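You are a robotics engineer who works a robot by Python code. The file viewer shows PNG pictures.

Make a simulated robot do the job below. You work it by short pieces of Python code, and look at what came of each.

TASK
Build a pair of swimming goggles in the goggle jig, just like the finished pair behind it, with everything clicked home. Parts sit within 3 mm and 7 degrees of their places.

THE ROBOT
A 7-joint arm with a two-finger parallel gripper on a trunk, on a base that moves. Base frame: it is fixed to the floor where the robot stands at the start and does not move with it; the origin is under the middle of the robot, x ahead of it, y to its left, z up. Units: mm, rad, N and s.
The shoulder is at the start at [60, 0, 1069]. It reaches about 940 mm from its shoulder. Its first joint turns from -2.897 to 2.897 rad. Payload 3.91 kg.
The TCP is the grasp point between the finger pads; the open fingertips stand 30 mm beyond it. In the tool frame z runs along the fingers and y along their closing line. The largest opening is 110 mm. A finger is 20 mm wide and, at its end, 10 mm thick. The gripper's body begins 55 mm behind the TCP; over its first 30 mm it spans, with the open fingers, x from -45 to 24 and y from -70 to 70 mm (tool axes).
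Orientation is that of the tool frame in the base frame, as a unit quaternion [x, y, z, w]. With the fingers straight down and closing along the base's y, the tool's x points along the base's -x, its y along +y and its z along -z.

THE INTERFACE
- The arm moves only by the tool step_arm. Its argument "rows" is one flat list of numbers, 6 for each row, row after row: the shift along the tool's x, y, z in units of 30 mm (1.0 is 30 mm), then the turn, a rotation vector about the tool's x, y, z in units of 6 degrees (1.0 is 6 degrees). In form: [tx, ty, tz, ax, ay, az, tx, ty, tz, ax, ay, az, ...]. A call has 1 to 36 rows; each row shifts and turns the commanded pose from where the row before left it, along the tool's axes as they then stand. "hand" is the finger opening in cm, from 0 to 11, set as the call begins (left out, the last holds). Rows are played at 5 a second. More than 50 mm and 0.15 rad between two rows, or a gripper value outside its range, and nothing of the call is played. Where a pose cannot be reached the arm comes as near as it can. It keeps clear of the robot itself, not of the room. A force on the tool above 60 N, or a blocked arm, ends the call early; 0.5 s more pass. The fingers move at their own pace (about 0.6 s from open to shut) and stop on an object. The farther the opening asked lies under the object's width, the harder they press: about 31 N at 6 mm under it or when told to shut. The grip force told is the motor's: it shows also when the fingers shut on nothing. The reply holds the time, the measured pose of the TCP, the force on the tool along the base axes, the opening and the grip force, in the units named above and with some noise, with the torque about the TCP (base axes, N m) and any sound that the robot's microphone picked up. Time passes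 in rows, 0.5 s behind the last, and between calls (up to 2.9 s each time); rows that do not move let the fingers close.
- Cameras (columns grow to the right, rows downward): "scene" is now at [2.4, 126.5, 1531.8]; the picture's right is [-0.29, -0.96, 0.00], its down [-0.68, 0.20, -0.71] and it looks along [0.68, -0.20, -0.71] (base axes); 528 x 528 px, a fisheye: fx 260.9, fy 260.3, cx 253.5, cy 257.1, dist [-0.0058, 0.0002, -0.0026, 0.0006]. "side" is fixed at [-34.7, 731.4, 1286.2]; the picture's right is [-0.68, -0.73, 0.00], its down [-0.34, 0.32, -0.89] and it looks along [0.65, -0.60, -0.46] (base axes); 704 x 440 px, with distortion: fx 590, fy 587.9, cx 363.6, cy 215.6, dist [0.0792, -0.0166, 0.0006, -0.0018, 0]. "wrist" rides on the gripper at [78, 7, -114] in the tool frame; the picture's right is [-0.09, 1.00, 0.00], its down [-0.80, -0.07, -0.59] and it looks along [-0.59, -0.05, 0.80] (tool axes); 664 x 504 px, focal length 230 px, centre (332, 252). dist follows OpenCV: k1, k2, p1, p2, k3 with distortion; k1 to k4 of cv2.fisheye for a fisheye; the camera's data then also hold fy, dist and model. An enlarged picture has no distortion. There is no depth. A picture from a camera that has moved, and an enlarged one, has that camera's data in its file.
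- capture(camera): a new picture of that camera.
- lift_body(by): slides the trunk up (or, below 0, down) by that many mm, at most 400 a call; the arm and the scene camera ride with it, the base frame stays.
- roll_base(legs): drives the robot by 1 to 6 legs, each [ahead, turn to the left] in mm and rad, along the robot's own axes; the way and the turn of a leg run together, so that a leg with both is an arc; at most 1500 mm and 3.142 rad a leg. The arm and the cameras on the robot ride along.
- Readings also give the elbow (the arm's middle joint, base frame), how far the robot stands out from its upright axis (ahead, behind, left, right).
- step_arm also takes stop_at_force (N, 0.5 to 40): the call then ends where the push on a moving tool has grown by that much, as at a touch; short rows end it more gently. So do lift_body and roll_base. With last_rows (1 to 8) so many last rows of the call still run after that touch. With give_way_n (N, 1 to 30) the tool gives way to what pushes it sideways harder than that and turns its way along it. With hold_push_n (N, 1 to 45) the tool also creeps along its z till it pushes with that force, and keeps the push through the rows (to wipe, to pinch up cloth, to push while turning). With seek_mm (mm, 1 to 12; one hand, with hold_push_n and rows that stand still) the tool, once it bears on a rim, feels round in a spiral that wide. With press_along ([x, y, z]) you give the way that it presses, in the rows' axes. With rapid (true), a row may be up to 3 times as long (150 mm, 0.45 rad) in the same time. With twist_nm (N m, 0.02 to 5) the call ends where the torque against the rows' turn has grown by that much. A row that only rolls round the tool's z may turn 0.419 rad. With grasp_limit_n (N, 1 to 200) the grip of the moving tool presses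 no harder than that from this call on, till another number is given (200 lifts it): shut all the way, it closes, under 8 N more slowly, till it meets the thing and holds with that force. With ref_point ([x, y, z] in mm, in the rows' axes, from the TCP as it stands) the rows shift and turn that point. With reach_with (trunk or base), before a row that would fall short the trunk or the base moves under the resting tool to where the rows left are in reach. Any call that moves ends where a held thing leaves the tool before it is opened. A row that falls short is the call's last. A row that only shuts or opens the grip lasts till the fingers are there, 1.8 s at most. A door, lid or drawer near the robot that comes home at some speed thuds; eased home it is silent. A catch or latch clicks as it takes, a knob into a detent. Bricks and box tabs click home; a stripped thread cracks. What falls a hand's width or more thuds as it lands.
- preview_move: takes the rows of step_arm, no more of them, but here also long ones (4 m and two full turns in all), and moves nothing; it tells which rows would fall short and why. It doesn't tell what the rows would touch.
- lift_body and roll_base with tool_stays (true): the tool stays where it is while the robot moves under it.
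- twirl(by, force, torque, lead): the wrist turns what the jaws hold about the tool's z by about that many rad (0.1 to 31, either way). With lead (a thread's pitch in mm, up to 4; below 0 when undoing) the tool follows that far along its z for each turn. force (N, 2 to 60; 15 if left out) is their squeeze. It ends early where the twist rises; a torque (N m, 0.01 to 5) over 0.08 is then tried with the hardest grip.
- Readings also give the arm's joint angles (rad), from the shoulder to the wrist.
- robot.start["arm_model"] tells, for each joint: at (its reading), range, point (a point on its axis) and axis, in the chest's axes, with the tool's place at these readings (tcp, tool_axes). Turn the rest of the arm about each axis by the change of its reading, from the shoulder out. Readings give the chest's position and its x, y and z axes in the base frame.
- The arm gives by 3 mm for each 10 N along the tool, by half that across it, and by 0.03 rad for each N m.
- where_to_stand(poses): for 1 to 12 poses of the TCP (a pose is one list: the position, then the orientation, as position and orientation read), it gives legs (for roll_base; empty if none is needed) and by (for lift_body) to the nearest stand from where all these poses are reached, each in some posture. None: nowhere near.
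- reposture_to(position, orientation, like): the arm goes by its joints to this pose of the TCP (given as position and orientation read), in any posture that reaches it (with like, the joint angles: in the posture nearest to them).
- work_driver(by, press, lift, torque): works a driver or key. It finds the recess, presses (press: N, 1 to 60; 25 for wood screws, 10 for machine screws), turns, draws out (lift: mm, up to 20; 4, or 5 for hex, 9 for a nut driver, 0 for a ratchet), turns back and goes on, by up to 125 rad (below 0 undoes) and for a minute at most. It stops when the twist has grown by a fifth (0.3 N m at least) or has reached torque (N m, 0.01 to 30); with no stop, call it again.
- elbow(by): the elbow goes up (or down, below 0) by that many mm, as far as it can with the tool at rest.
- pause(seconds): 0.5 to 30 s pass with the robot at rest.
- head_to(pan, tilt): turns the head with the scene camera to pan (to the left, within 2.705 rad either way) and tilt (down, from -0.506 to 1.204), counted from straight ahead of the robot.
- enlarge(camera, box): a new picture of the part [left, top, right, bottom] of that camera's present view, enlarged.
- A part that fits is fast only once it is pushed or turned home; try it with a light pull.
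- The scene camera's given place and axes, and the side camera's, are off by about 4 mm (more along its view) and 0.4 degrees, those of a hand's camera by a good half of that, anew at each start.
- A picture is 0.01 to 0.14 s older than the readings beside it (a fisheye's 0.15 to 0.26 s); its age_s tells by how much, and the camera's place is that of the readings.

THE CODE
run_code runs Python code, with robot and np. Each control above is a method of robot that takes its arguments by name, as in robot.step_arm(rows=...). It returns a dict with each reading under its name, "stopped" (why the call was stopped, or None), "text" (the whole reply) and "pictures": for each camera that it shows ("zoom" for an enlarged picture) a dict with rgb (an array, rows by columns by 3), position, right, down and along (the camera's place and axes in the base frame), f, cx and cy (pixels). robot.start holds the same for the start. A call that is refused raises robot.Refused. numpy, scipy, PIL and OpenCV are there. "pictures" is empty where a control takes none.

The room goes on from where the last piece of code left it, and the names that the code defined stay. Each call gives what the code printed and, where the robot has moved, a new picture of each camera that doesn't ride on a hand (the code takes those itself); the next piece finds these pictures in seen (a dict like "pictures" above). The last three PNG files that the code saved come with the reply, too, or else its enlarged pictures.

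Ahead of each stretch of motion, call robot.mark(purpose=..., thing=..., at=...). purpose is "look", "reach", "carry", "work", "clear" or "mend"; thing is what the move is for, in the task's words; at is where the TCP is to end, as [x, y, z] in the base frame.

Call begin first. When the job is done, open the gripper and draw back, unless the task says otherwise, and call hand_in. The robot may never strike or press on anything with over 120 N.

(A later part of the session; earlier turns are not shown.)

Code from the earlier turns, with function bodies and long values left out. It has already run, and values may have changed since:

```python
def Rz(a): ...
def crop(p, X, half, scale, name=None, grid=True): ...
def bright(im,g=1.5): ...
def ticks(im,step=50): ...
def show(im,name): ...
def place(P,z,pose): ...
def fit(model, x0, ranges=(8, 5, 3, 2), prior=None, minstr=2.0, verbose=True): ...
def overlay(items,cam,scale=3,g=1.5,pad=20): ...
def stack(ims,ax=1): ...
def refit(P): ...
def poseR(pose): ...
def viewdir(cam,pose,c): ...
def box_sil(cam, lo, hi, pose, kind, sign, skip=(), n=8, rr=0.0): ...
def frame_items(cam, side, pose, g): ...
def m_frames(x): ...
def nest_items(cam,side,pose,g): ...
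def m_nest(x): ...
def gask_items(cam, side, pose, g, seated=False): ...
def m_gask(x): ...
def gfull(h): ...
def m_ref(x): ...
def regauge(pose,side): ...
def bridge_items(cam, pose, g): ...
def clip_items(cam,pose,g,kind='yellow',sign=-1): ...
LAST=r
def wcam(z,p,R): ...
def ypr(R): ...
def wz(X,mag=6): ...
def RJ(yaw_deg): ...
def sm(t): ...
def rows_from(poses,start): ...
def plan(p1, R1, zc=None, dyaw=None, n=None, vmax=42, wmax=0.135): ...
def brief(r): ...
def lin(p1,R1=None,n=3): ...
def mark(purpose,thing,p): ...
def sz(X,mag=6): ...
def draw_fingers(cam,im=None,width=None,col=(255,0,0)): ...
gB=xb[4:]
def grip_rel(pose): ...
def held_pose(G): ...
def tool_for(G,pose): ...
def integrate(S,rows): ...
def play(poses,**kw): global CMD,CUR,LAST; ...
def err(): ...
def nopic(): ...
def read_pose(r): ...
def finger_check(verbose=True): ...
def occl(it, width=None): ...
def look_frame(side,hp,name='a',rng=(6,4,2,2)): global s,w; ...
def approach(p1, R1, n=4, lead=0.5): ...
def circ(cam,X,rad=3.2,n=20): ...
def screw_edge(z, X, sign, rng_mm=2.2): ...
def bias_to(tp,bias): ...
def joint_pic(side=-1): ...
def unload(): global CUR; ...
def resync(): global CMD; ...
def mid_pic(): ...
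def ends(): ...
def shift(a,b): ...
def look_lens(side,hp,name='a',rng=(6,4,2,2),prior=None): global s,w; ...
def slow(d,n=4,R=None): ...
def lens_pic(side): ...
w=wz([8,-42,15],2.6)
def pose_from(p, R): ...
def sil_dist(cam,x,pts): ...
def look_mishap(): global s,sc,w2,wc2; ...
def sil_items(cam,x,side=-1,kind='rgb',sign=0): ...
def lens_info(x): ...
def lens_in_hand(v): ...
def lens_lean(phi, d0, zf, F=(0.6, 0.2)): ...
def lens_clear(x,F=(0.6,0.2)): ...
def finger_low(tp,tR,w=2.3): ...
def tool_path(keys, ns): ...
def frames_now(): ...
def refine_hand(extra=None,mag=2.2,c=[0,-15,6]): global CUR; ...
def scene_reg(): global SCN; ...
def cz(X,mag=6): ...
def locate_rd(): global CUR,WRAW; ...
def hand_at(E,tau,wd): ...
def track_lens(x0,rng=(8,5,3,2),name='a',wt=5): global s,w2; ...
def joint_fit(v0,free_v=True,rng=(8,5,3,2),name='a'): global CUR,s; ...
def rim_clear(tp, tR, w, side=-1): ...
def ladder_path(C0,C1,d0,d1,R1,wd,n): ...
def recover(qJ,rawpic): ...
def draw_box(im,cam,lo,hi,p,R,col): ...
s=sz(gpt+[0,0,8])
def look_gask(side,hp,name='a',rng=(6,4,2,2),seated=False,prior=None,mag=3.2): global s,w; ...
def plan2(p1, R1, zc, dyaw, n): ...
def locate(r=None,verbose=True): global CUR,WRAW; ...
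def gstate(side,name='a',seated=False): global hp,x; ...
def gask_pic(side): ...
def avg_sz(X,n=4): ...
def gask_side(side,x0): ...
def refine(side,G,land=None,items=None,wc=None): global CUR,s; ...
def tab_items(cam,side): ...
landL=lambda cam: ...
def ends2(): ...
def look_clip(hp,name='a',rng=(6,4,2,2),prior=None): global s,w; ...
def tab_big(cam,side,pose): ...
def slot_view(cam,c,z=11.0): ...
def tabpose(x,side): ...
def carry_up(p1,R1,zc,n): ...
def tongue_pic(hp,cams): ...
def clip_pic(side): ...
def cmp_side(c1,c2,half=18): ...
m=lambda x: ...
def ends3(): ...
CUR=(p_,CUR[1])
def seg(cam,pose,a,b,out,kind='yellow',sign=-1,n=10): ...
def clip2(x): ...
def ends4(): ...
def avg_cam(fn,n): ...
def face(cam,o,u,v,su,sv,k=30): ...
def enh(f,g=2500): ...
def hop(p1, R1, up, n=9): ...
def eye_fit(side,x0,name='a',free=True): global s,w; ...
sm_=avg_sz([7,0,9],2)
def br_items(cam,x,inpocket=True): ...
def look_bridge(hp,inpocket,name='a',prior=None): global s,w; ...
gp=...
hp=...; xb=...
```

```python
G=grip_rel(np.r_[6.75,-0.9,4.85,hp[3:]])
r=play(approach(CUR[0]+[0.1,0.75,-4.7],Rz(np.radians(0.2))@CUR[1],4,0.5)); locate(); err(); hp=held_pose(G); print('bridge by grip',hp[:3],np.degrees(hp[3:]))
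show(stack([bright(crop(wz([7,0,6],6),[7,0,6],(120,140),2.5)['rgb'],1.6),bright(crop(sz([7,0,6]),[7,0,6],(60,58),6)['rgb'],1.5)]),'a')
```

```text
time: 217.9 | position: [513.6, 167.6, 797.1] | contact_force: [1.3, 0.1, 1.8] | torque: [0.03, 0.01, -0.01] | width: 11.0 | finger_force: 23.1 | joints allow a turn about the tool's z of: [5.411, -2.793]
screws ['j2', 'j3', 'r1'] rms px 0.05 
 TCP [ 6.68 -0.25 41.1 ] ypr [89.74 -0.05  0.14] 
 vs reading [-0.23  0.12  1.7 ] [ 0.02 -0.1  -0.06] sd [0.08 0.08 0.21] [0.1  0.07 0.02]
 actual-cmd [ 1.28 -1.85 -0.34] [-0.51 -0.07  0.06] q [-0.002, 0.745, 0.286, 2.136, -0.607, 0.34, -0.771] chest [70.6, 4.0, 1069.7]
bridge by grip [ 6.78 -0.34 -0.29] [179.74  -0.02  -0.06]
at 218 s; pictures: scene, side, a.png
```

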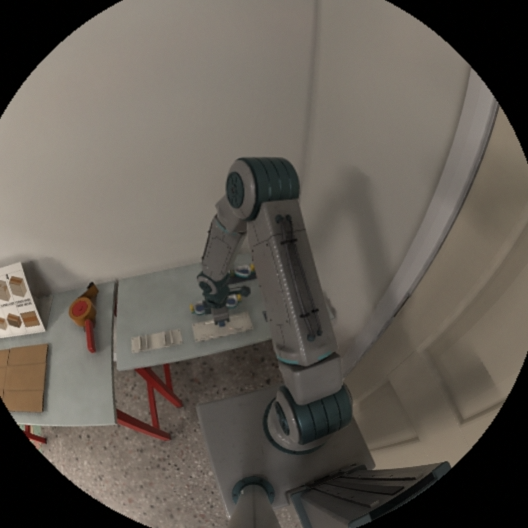

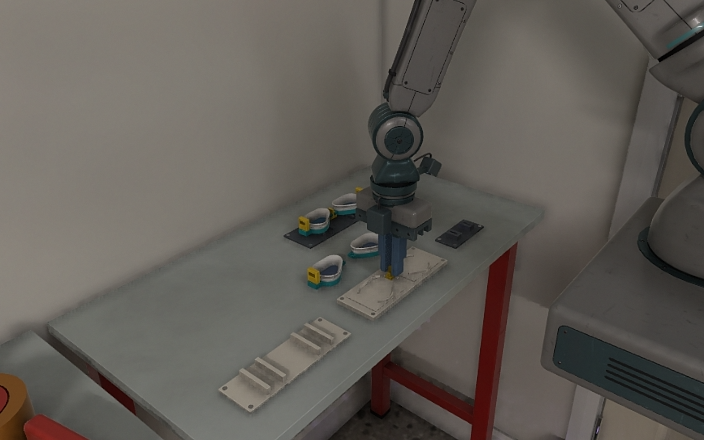

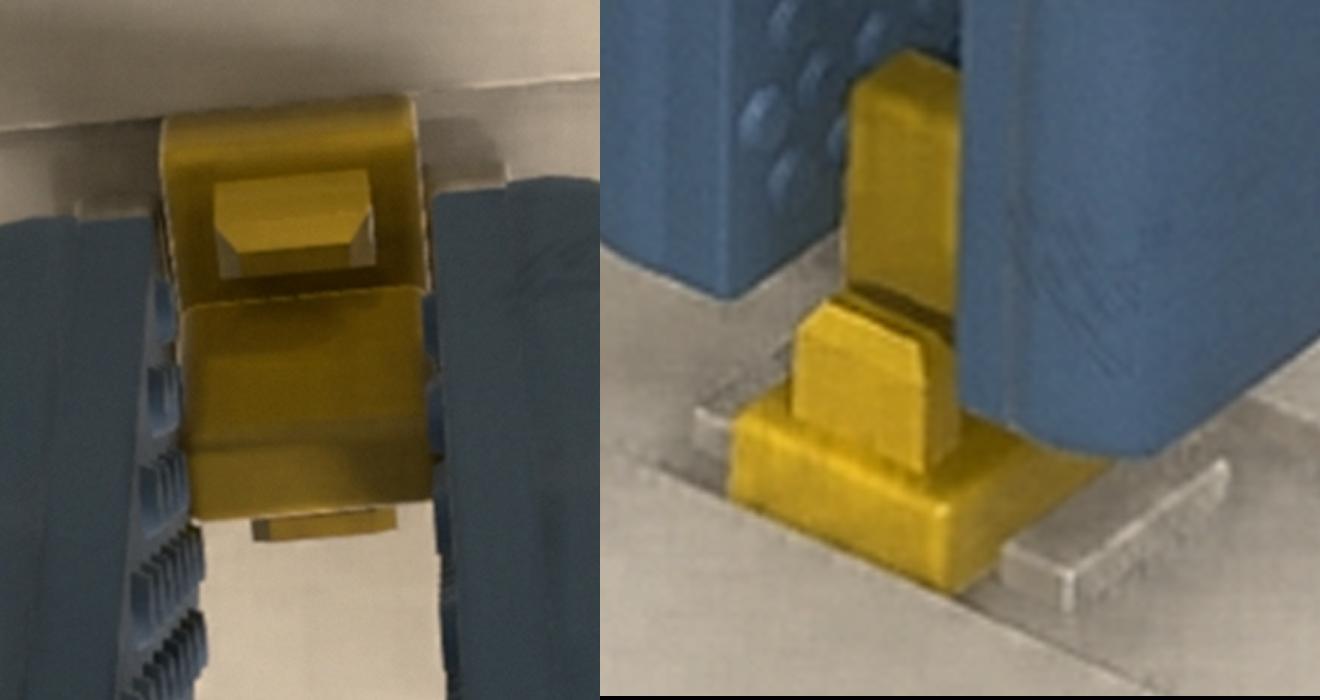

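```python
xLe=np.array([91.2,9.5,-7.7,-0.008]); gp=np.r_[(xLe[:3]+Rz(xLe[3])@[-1.5,50.0,0])[:2],33.3]; mark('mend','left eyepiece',gp)
play([CUR],hand=6.2)
if LAST['width']>55 and LAST['stopped'] is None:
    ps=plan(gp+[0,0,19],RJ(98.5),zc=64,n=8); print([np.round(p_,0) for p_,_ in ps])
    play(ps); locate(); err(); xLe=eye_fit(1,xLe); xb=look_bridge(np.array([6.8,-0.3,-0.1,0]),True,'b')
    gp=np.r_[(xLe[:3]+Rz(xLe[3])@[-1.5,50.0,0])[:2],33.3]
    if np.linalg.norm(xLe[:2]-[91.2,9.5])<3:
        play(approach(gp,RJ(98.7+np.degrees(xLe[3])),4,0.6)); locate(); err(); print('aim',gp)
        if np.linalg.norm(CUR[0]-gp)<2.2:
            play([CUR]*2,hand=3.8); locate(); x=eye_fit(1,np.r_[xLe,0,0],'c')
```

```text
time: 218.6 | position: [513.5, 167.8, 796.6] | contact_force: [0.0, 0.3, -0.1] | mean force: [0.03, -0.07, 0.47] | torque: [0.0, 0.0, 0.02] | width: 62.0 | finger_force: 0.0 | joints allow a turn about the tool's z of: [5.411, -2.793]
[array([ 7., -0., 48.]), array([12.,  4., 61.]), array([27., 14., 64.]), array([46., 28., 64.]), array([66., 42., 64.]), array([82., 54., 61.]), array([90., 59., 55.]), array([90., 60., 52.])]
time: 220.6 | position: [588.2, 239.3, 810.4] | contact_force: [0.3, 0.6, 0.0] | torque: [-0.03, -0.04, -0.01] | width: 62.0 | finger_force: 0.1 | joints allow a turn about the tool's z of: [5.236, -2.443]
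screws ['r0', 'r1'] rms px 0.04 
 TCP [90.7  59.64 52.41] ypr [98.63  0.07  0.27] 
 vs reading [ 0.03 -0.73 -0.3 ] [-0.01  0.02 -0.05] sd [0.2  0.18 0.45] [0.11 0.1  0.06]
 actual-cmd [ 2.42 -2.45 -0.39] [-0.38 -0.    0.33] q [-0.007, 0.873, 0.415, 1.799, -0.578, 0.597, -0.941] chest [70.7, 4.3, 1069.7]
  n 368 med 0.19 inl 0.90
eyepiece 1 [92.96  9.7  -7.62] [0.02] slot [99.89 16.7  -7.62] centre [92.95 52.7  -7.62]
  n 83 med 0.24 inl 0.86
bridge [ 6.68 -0.26  0.09] [0.98]
time: 221.7 | position: [587.4, 237.1, 790.5] | contact_force: [0.3, 0.2, 0.4] | torque: [-0.02, 0.02, -0.04] | width: 62.0 | finger_force: 0.0 | joints allow a turn about the tool's z of: [5.236, -2.443]
screws ['r0', 'r1'] rms px 0.08 
 TCP [90.57 59.5  32.38] ypr [98.61  0.02 -0.27] 
 vs reading [ 0.99  1.19 -0.42] [0.02 0.05 0.09] sd [0.21 0.16 0.45] [0.11 0.1  0.06]
 actual-cmd [ 1.44 -2.66 -1.32] [-0.5   0.02  0.05] q [-0.031, 0.908, 0.384, 1.796, -0.602, 0.553, -0.916] chest [70.7, 4.1, 1069.7]
aim [91.45 59.7  33.3 ]
time: 222.8 | position: [587.4, 237.4, 791.0] | contact_force: [0.8, 0.7, -0.4] | mean force: [-0.07, -0.09, 0.24] | torque: [0.01, 0.03, -0.02] | width: 44.3 | finger_force: 30.6 | joints allow a turn about the tool's z of: [5.236, -2.443]
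screws ['r0', 'r1'] rms px 0.12 
 TCP [90.55 59.63 33.  ] ypr [98.93  0.02 -0.27] 
 vs reading [ 0.94  1.03 -0.3 ] [ 0.02  0.05 -0.  ] sd [0.2  0.16 0.44] [0.11 0.1  0.06]
  n 231 med 0.21 inl 0.84
eyepiece 1 [91.58  9.45 -7.46] [-0.1  -0.13  0.22] slot [98.53 16.44 -7.5 ] centre [91.66 52.45 -7.55]
at 223 s; pictures: scene, side, a.png, b.png, c.png
```

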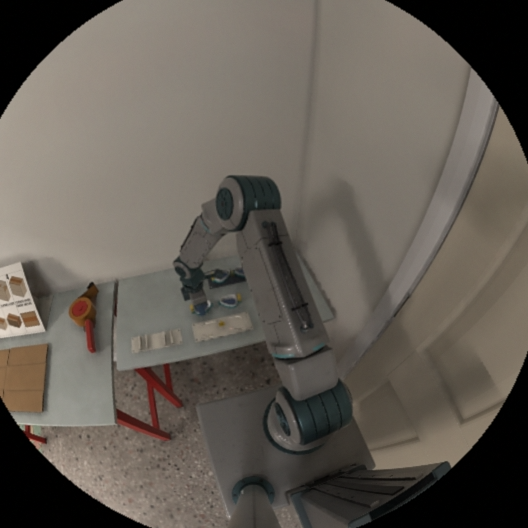

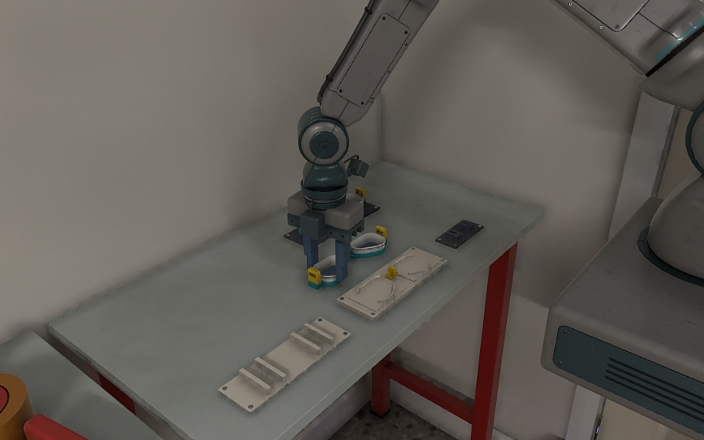

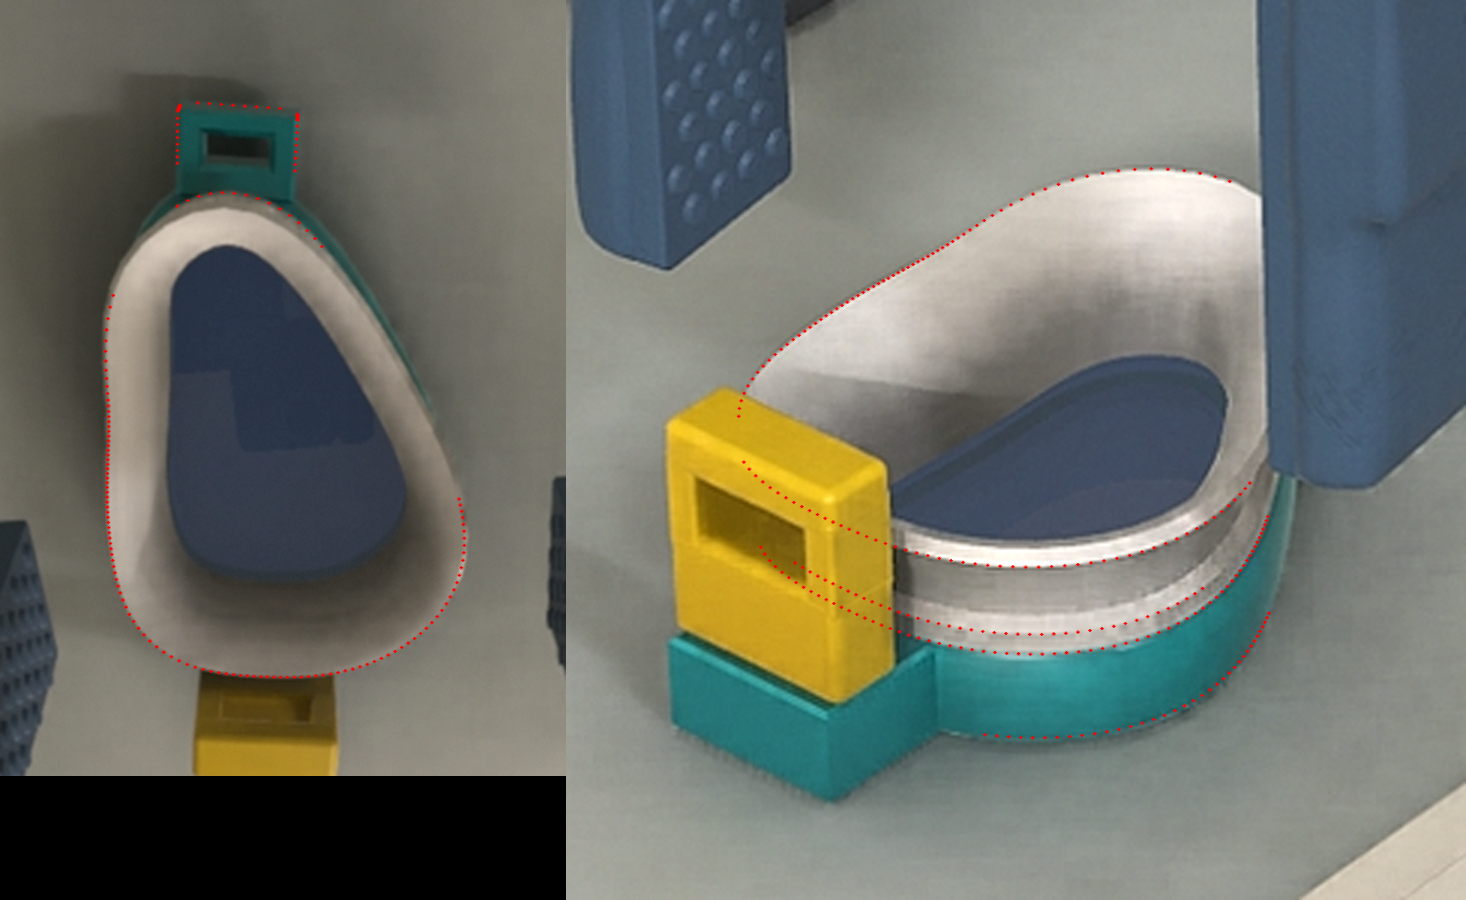

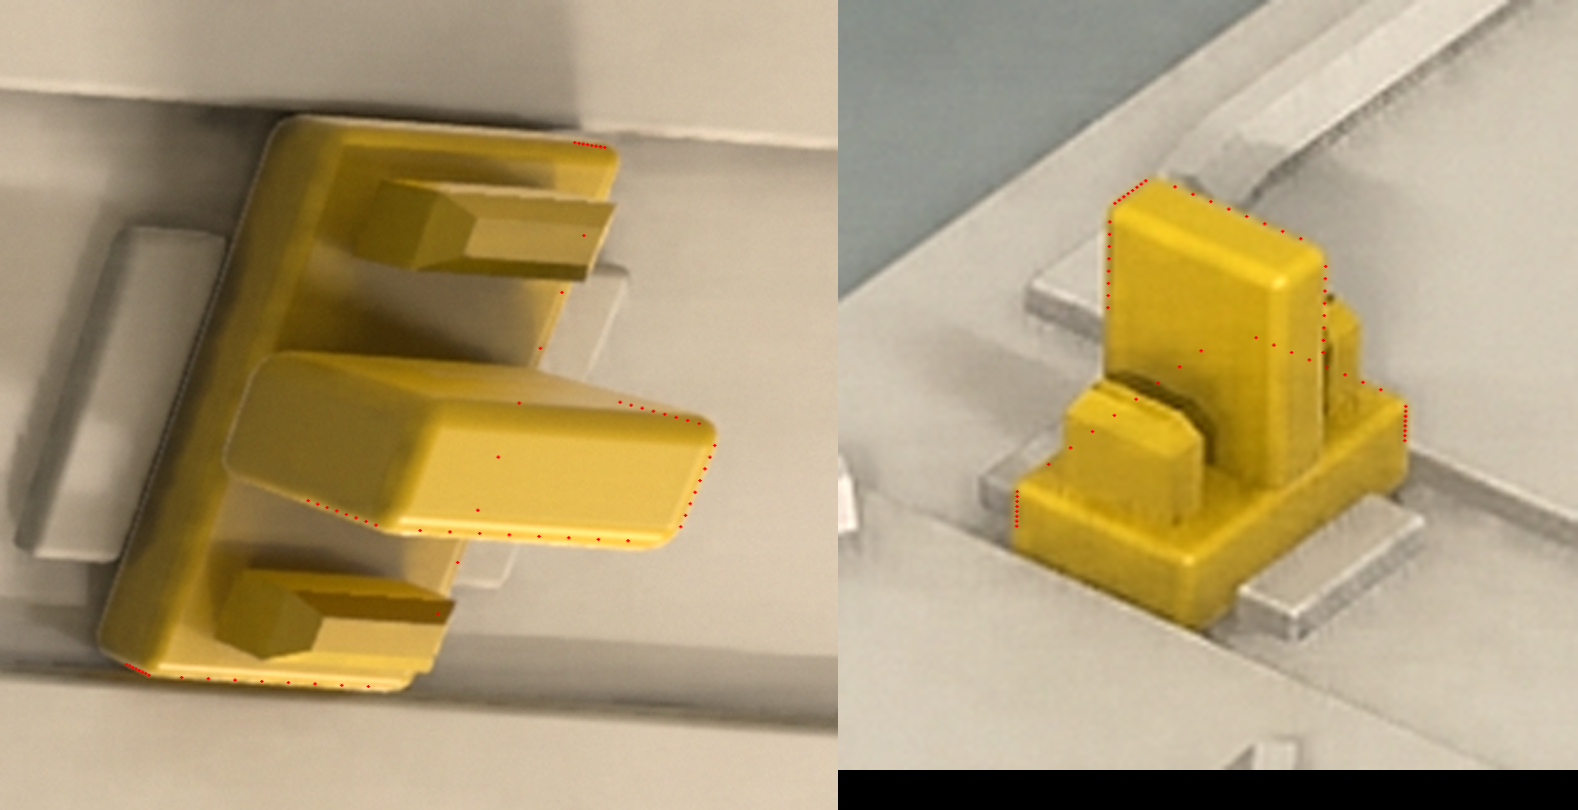

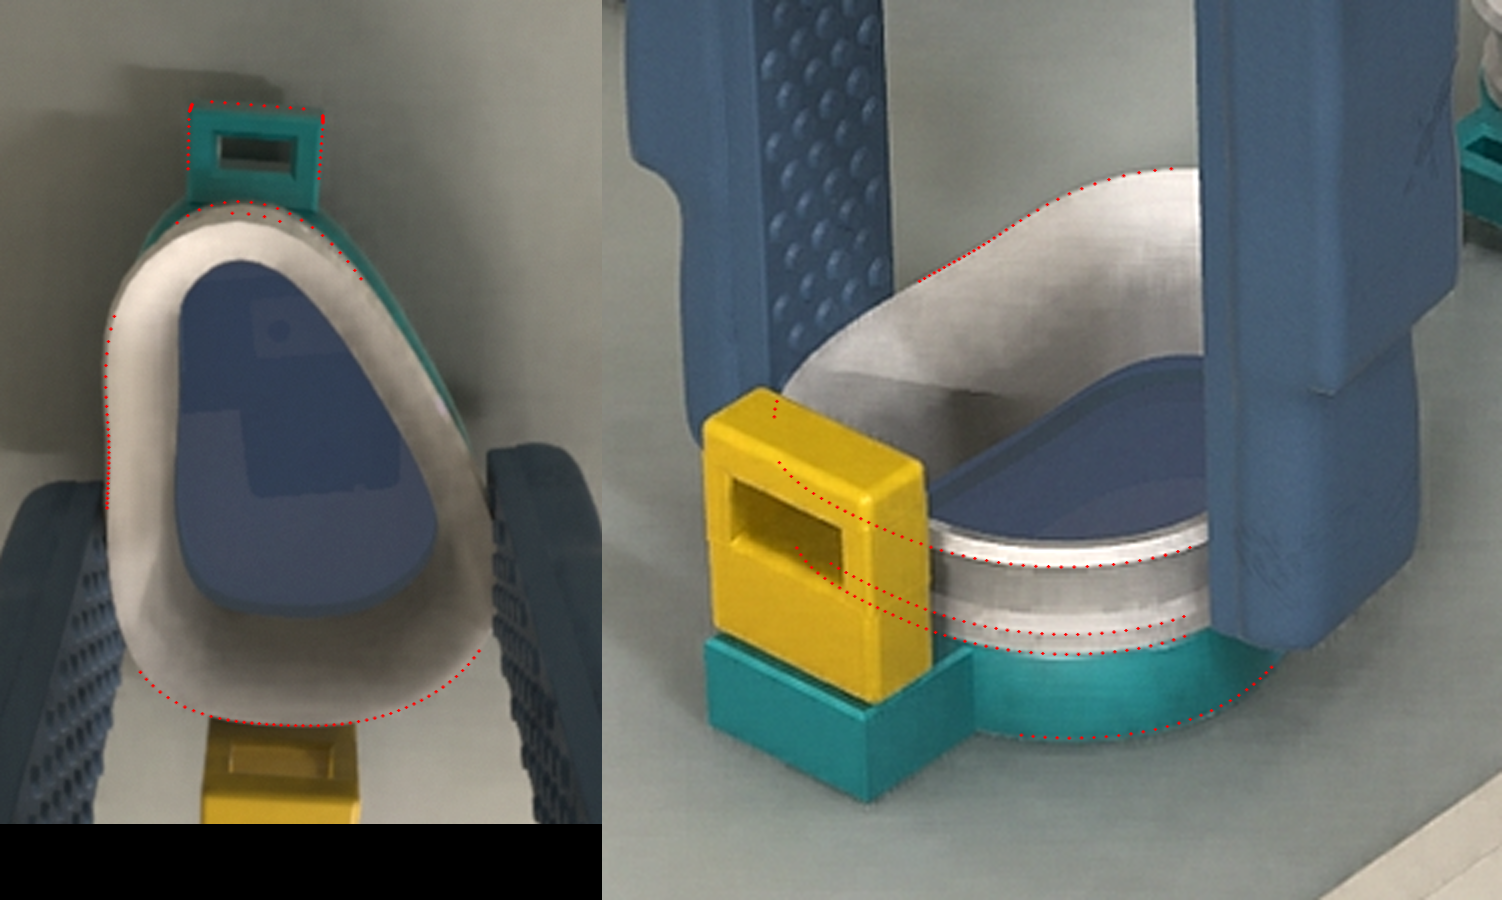

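```python
G=grip_rel(np.r_[x[:2],-7.55,x[3],0,0])
tp,tR=tool_for(G,np.array([-0.1,3.0,10.5,0])); mark('mend','left eyepiece',tp-[0,3,8.2])
play(hop(bias_to(tp,[1.2,-1.8,-0.3]),tR,30,12)); locate(); err(); hp=held_pose(G); print('by grip',hp[:3],np.degrees(hp[3:]))
x=eye_fit(1,hp)
def nose_pic(side): 
    c=[7,4*side,10]; return stack([ticks(bright(crop(wz(c,6),c,(120,150),2.5)['rgb'],1.8)),bright(crop(sz(c),c,(60,62),6)['rgb'],1.5)])
show(nose_pic(1),'b')
def post_by_wrist(x0):
    wv_=wz([7,0,12],6); xx=fit(lambda x:box_sil(wv_,[-gB[3],-gB[4],16],[gB[3],gB[4],gB[5]],np.r_[x[:2],0,0],'yellow',-1,skip=[(2,0)],rr=0.5),x0,(8,5,3,2)); print('post by wrist',xx); return xx
post_by_wrist([6.8,-0.3])
```

```text
time: 225.5 | position: [498.0, 219.3, 809.2] | contact_force: [-0.3, 0.4, 0.2] | torque: [-0.02, 0.02, 0.03] | width: 44.3 | finger_force: 30.2 | joints allow a turn about the tool's z of: [5.411, -2.793]
screws ['r1'] rms px 0.01 
 TCP [-1.37 52.51 51.48] ypr [98.9  -0.09 -0.24] 
 vs reading [ 0.05 -0.47 -0.02] [-0.01  0.   -0.03] sd [0.62 0.36 0.6 ] [0.11 0.11 0.11]
 actual-cmd [ 1.04 -2.19  0.22] [-0.31 -0.09  0.08] q [-0.096, 0.735, 0.33, 2.119, -0.634, 0.38, -0.78] chest [70.8, 4.1, 1069.7]
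by grip [-0.39  2.26 11.03] [-0.13 -0.11  0.03]
  n 215 med 0.19 inl 0.75
eyepiece 1 [-0.33  2.24 10.91] [-0.16 -0.03  0.19] slot [ 6.62  9.22 10.88] centre [-0.21 45.24 10.89]
  n 40 med 0.59 inl 0.57
post by wrist [ 6.61 -0.29]
at 226 s; pictures: scene, side, a.png, b.png
```

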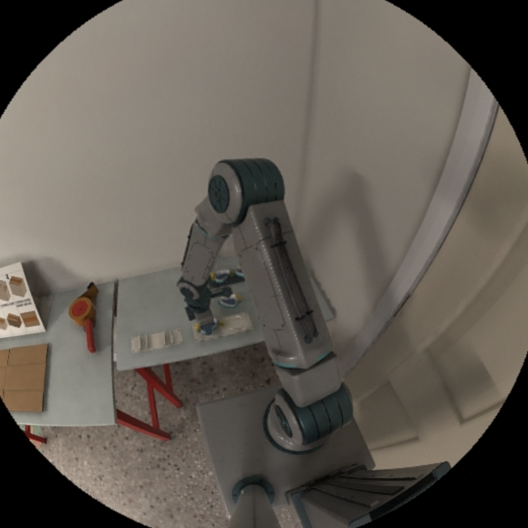

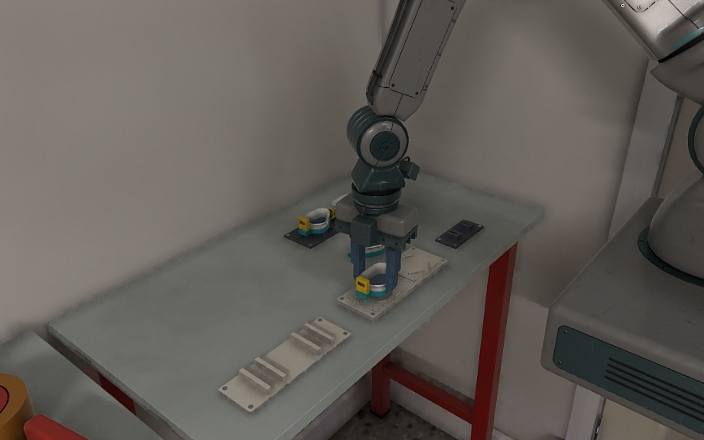

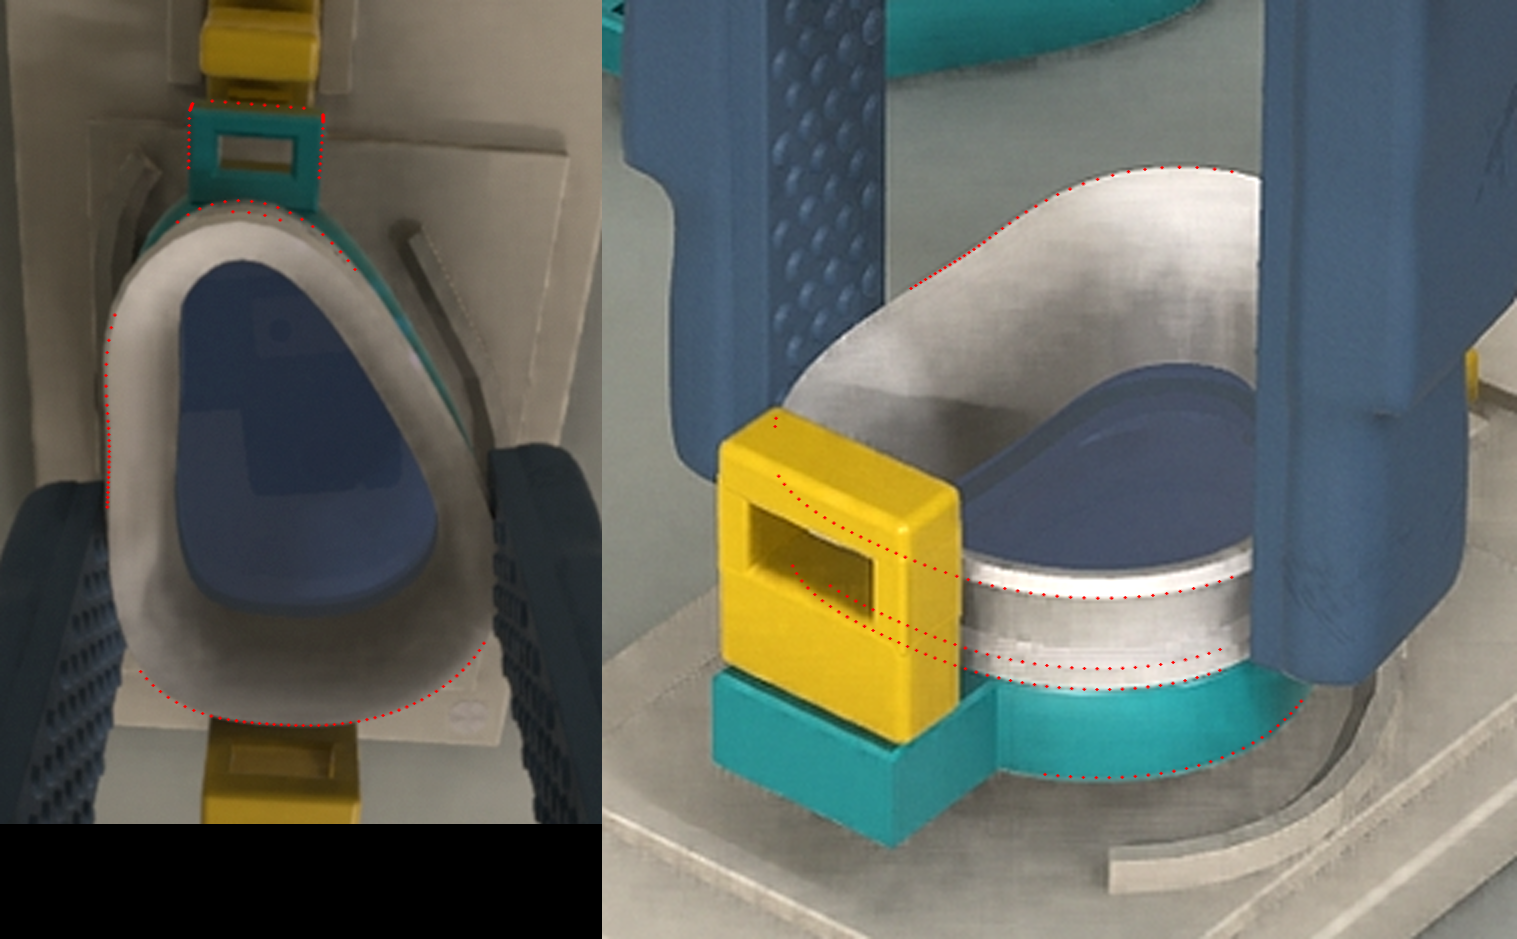

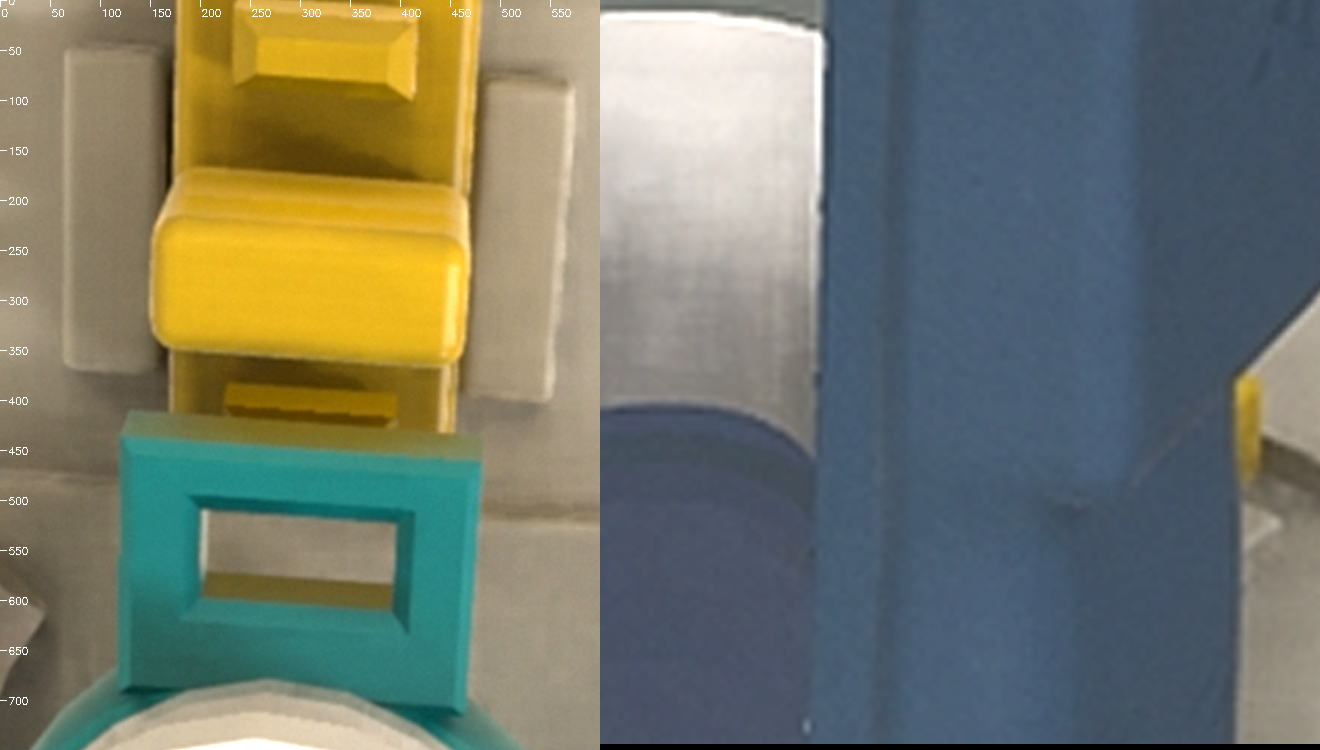

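```python
G=grip_rel(np.r_[(x[:4]+hp[:4])/2,hp[4:]])
r=play(approach(CUR[0]+[0.15,-2.0,-4.0],CUR[1],3,0.6)); locate(); err(); hp=held_pose(G); print('by grip',hp[:3],np.degrees(hp[3:]))
pw=post_by_wrist([6.7,-0.3]); sl=place(np.array([[6.93,7.0]]),0,hp)[0]; e_=pw+[0,7.0]-sl[:2]; print('off',e_); show(nose_pic(1),'b')
if np.abs(e_).max()<1.0 and abs(r['contact_force'][2])<2.5:
    mark('work','left eyepiece',CUR[0]+[0,0,2.25-hp[2]])
    r=play(approach(CUR[0]+np.r_[0.5*e_,2.25-hp[2]-4.0],CUR[1],6,0.4)); locate(); err(); hp=held_pose(G); print('by grip',hp[:3],np.degrees(hp[3:])); x=eye_fit(1,hp); show(nose_pic(1),'c')
```

```text
time: 226.4 | position: [500.2, 217.7, 804.1] | contact_force: [-0.1, -0.7, -0.8] | torque: [-0.02, -0.02, -0.02] | width: 44.3 | finger_force: 30.1 | joints allow a turn about the tool's z of: [5.411, -2.618]
screws ['r1'] rms px 0.00 
 TCP [ 0.49 51.31 46.39] ypr [98.94 -0.07 -0.24] 
 vs reading [-0.04  0.22 -0.01] [0.   0.   0.01] sd [0.62 0.35 0.59] [0.11 0.11 0.11]
 actual-cmd [ 2.74 -1.39 -0.87] [-0.26 -0.08  0.08] q [-0.098, 0.745, 0.321, 2.115, -0.639, 0.372, -0.78] chest [70.7, 4.1, 1069.7]
by grip [1.54 1.06 5.86] [-0.1  -0.1   0.03]
  n 40 med 0.08 inl 1.00
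post by wrist [7.66 0.04]
off [-0.83 -1.01]
at 226 s; pictures: scene, side, b.png
```

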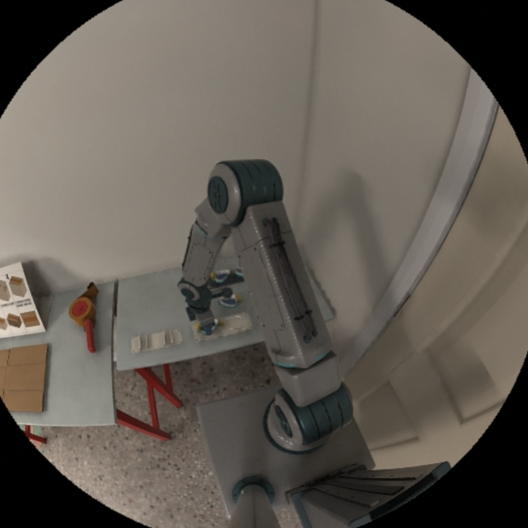

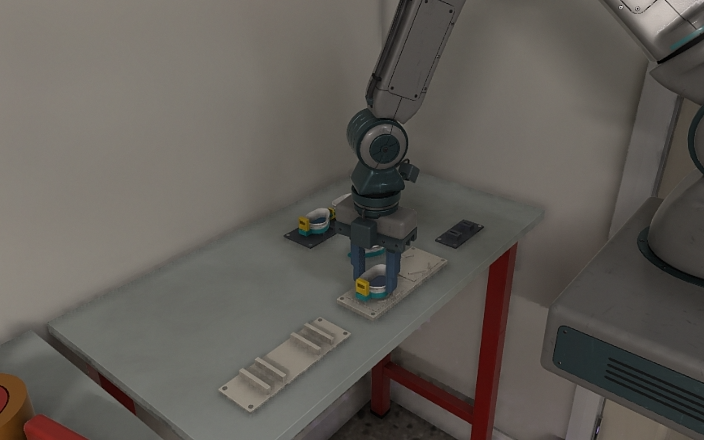

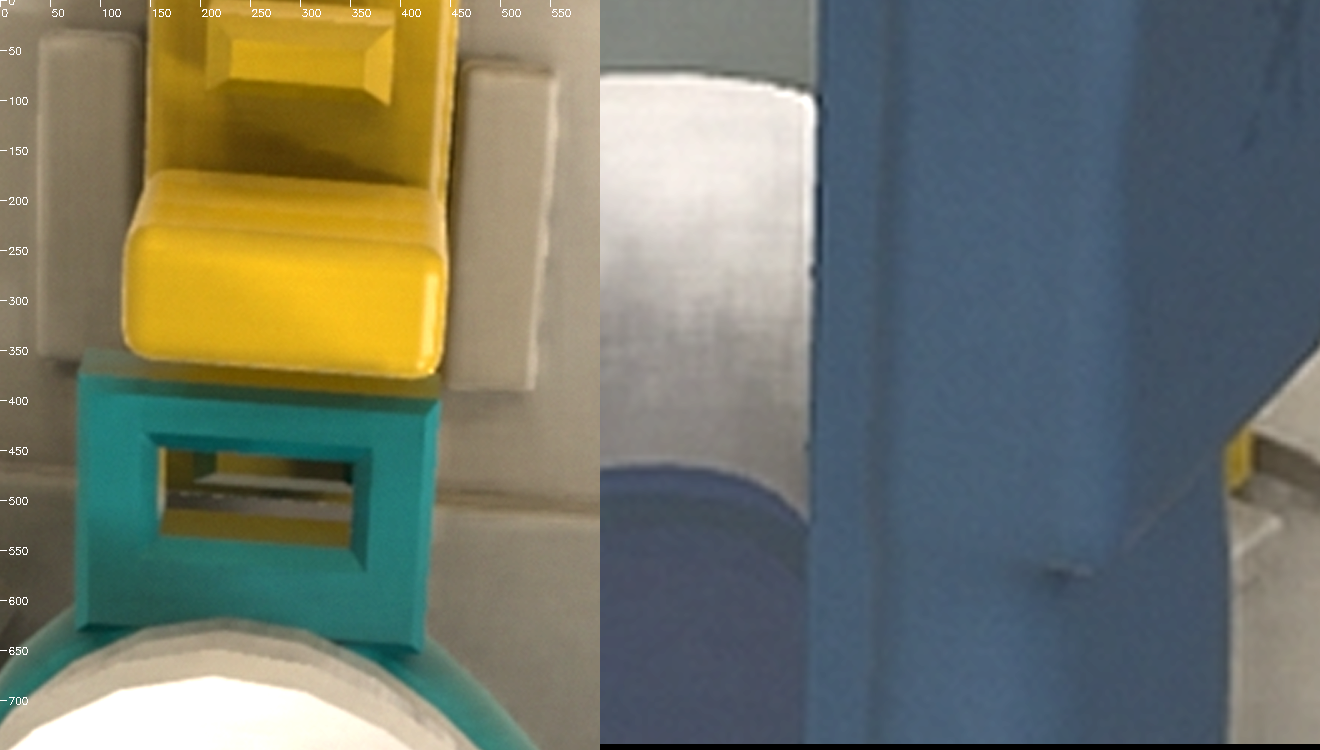

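```python
mark('work','left eyepiece',CUR[0]+[-1.5,-1,2.25-hp[2]]); p_=CUR[0].copy(); Rh=CUR[1]
r=play([(p_+d_,Rh) for d_ in np.array([[-0.45,-0.6,-0.2],[-0.6,-0.8,-1.2],[-0.6,-0.8,-3],[-0.6,-0.8,-5],[-0.6,-0.8,-7],[-0.6,-0.8,-8.2]])])
locate(); err(); hp=held_pose(G); print('by grip',hp[:3],np.degrees(hp[3:])); x=eye_fit(1,hp); show(nose_pic(1),'b'); pw=post_by_wrist([6.7,-0.3])
```

```text
time: 227.8 | position: [498.2, 216.6, 799.9] | contact_force: [-1.4, -1.6, 12.2] | torque: [-0.05, 0.02, 0.02] | width: 44.3 | finger_force: 31.0 | joints allow a turn about the tool's z of: [5.411, -2.793]
screws ['r1'] rms px 0.02 
 TCP [-1.21 50.67 42.73] ypr [98.96  0.   -0.36] 
 vs reading [0.39 0.39 0.53] [-0.   -0.04  0.03] sd [0.66 0.35 0.62] [0.11 0.11 0.11]
 actual-cmd [ 1.63 -1.25  3.67] [-0.25 -0.   -0.04] q [-0.108, 0.756, 0.309, 2.114, -0.648, 0.36, -0.771] chest [70.1, 3.7, 1069.9]
by grip [-0.05  0.47  2.14] [-0.08 -0.02 -0.09]
  n 209 med 0.20 inl 0.83
eyepiece 1 [0.13 0.57 2.17] [-0.16 -0.09  0.16] slot [7.08 7.56 2.14] centre [ 0.24 43.57  2.1 ]
  n 29 med 0.31 inl 0.69
post by wrist [ 6.41 -1.85]
at 228 s; pictures: scene, side, a.png, b.png
```

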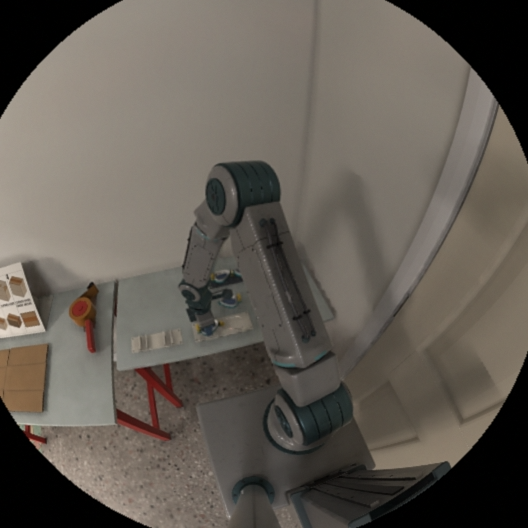

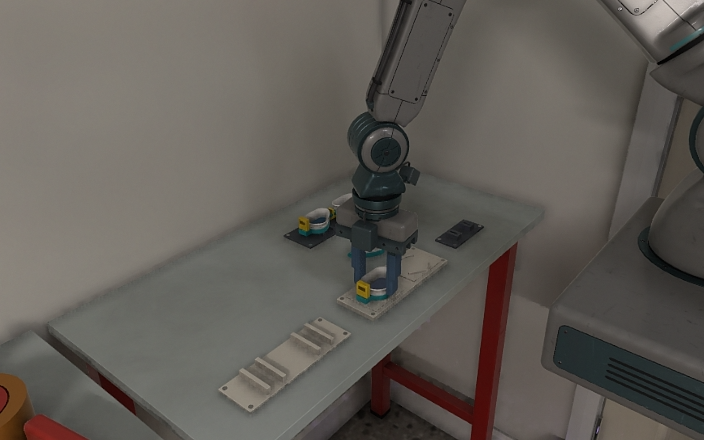

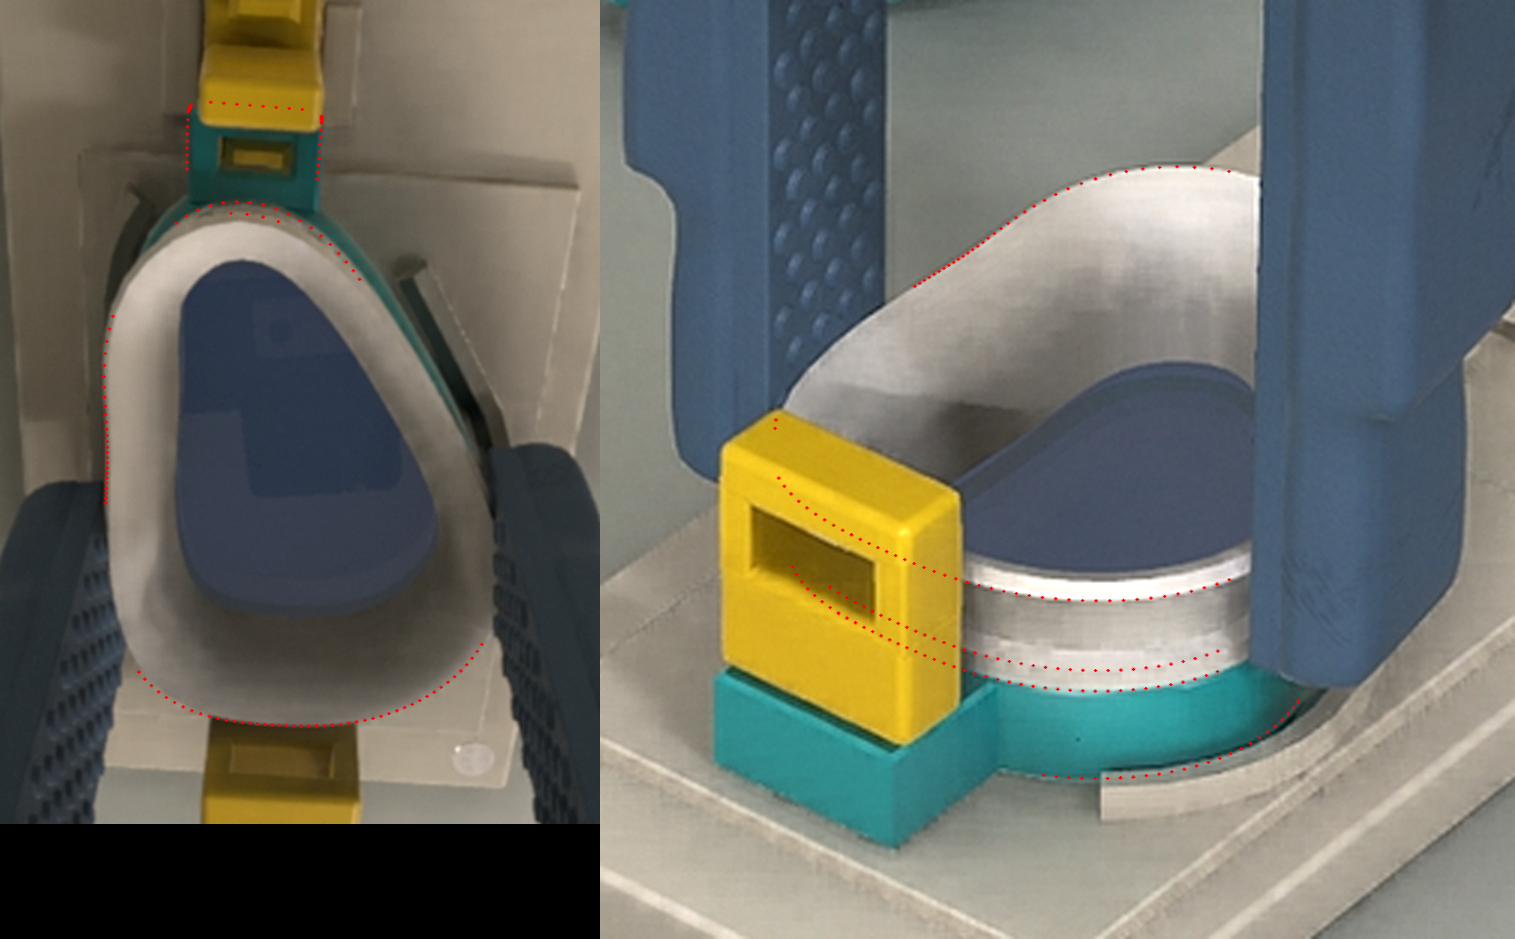

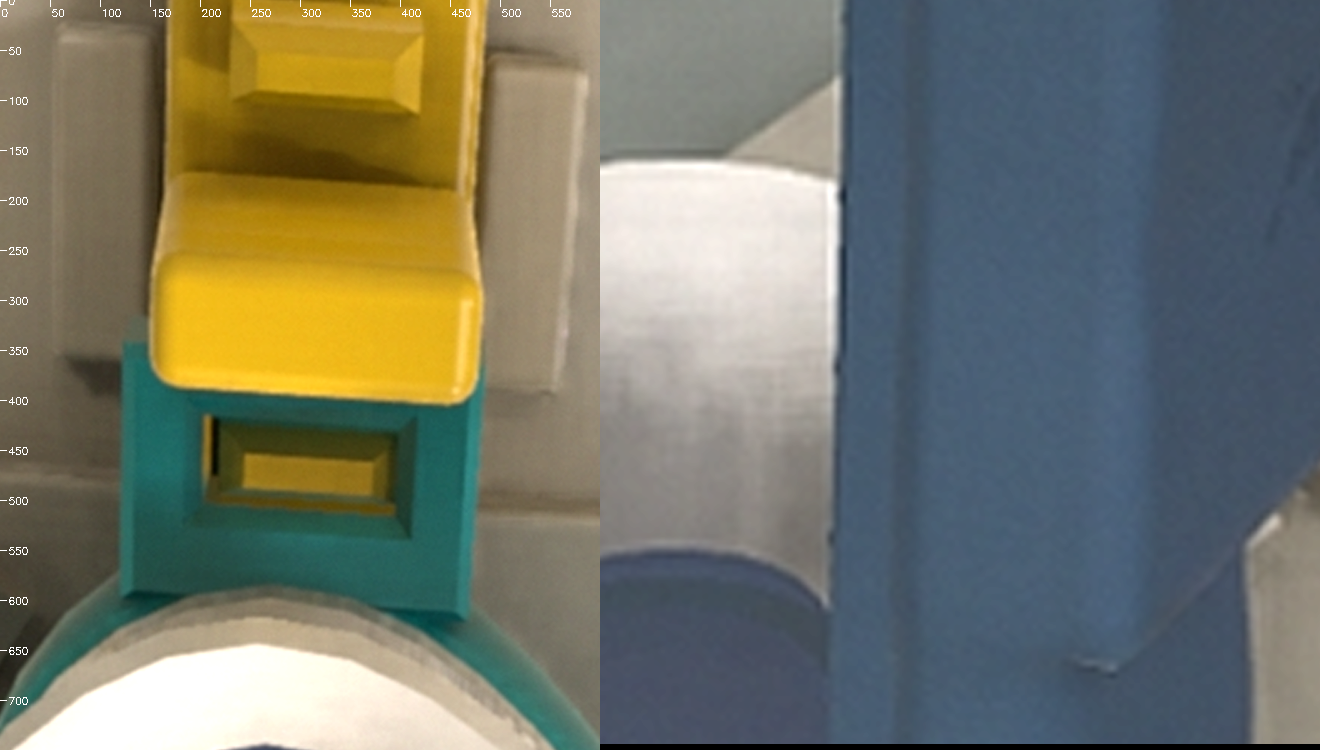

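```python
p_=CUR[0].copy(); Rh=CUR[1]
r=play([(p_+[0,0,d_],Rh) for d_ in (-2,-3.3,-3.3,-3.3,-1,1.5,2.8)]); locate(); err(); hp=held_pose(G); x=eye_fit(1,hp); print('by grip',hp[:3],np.degrees(hp[3:]))
```

```text
time: 229.5 | position: [498.6, 216.7, 799.9] | contact_force: [-2.7, -0.1, 3.7] | torque: [0.01, 0.06, -0.01] | width: 44.3 | finger_force: 29.9 | joints allow a turn about the tool's z of: [5.411, -2.793]
screws ['r1'] rms px 0.02 
 TCP [-0.85 50.87 42.69] ypr [98.97 -0.08 -0.28] 
 vs reading [0.34 0.55 0.49] [ 0.   -0.04  0.04] sd [0.65 0.36 0.61] [0.11 0.11 0.11]
 actual-cmd [ 1.98 -1.04  0.83] [-0.24 -0.08  0.05] q [-0.103, 0.754, 0.314, 2.114, -0.644, 0.363, -0.777] chest [70.4, 4.1, 1069.4]
  n 214 med 0.25 inl 0.83
eyepiece 1 [0.36 0.6  2.24] [-0.25 -0.12  0.15] slot [7.32 7.57 2.2 ] centre [ 0.55 43.6   2.15]
by grip [0.25 0.62 2.17] [-0.08 -0.1  -0.01]
at 229 s; pictures: scene, side, a.png
```

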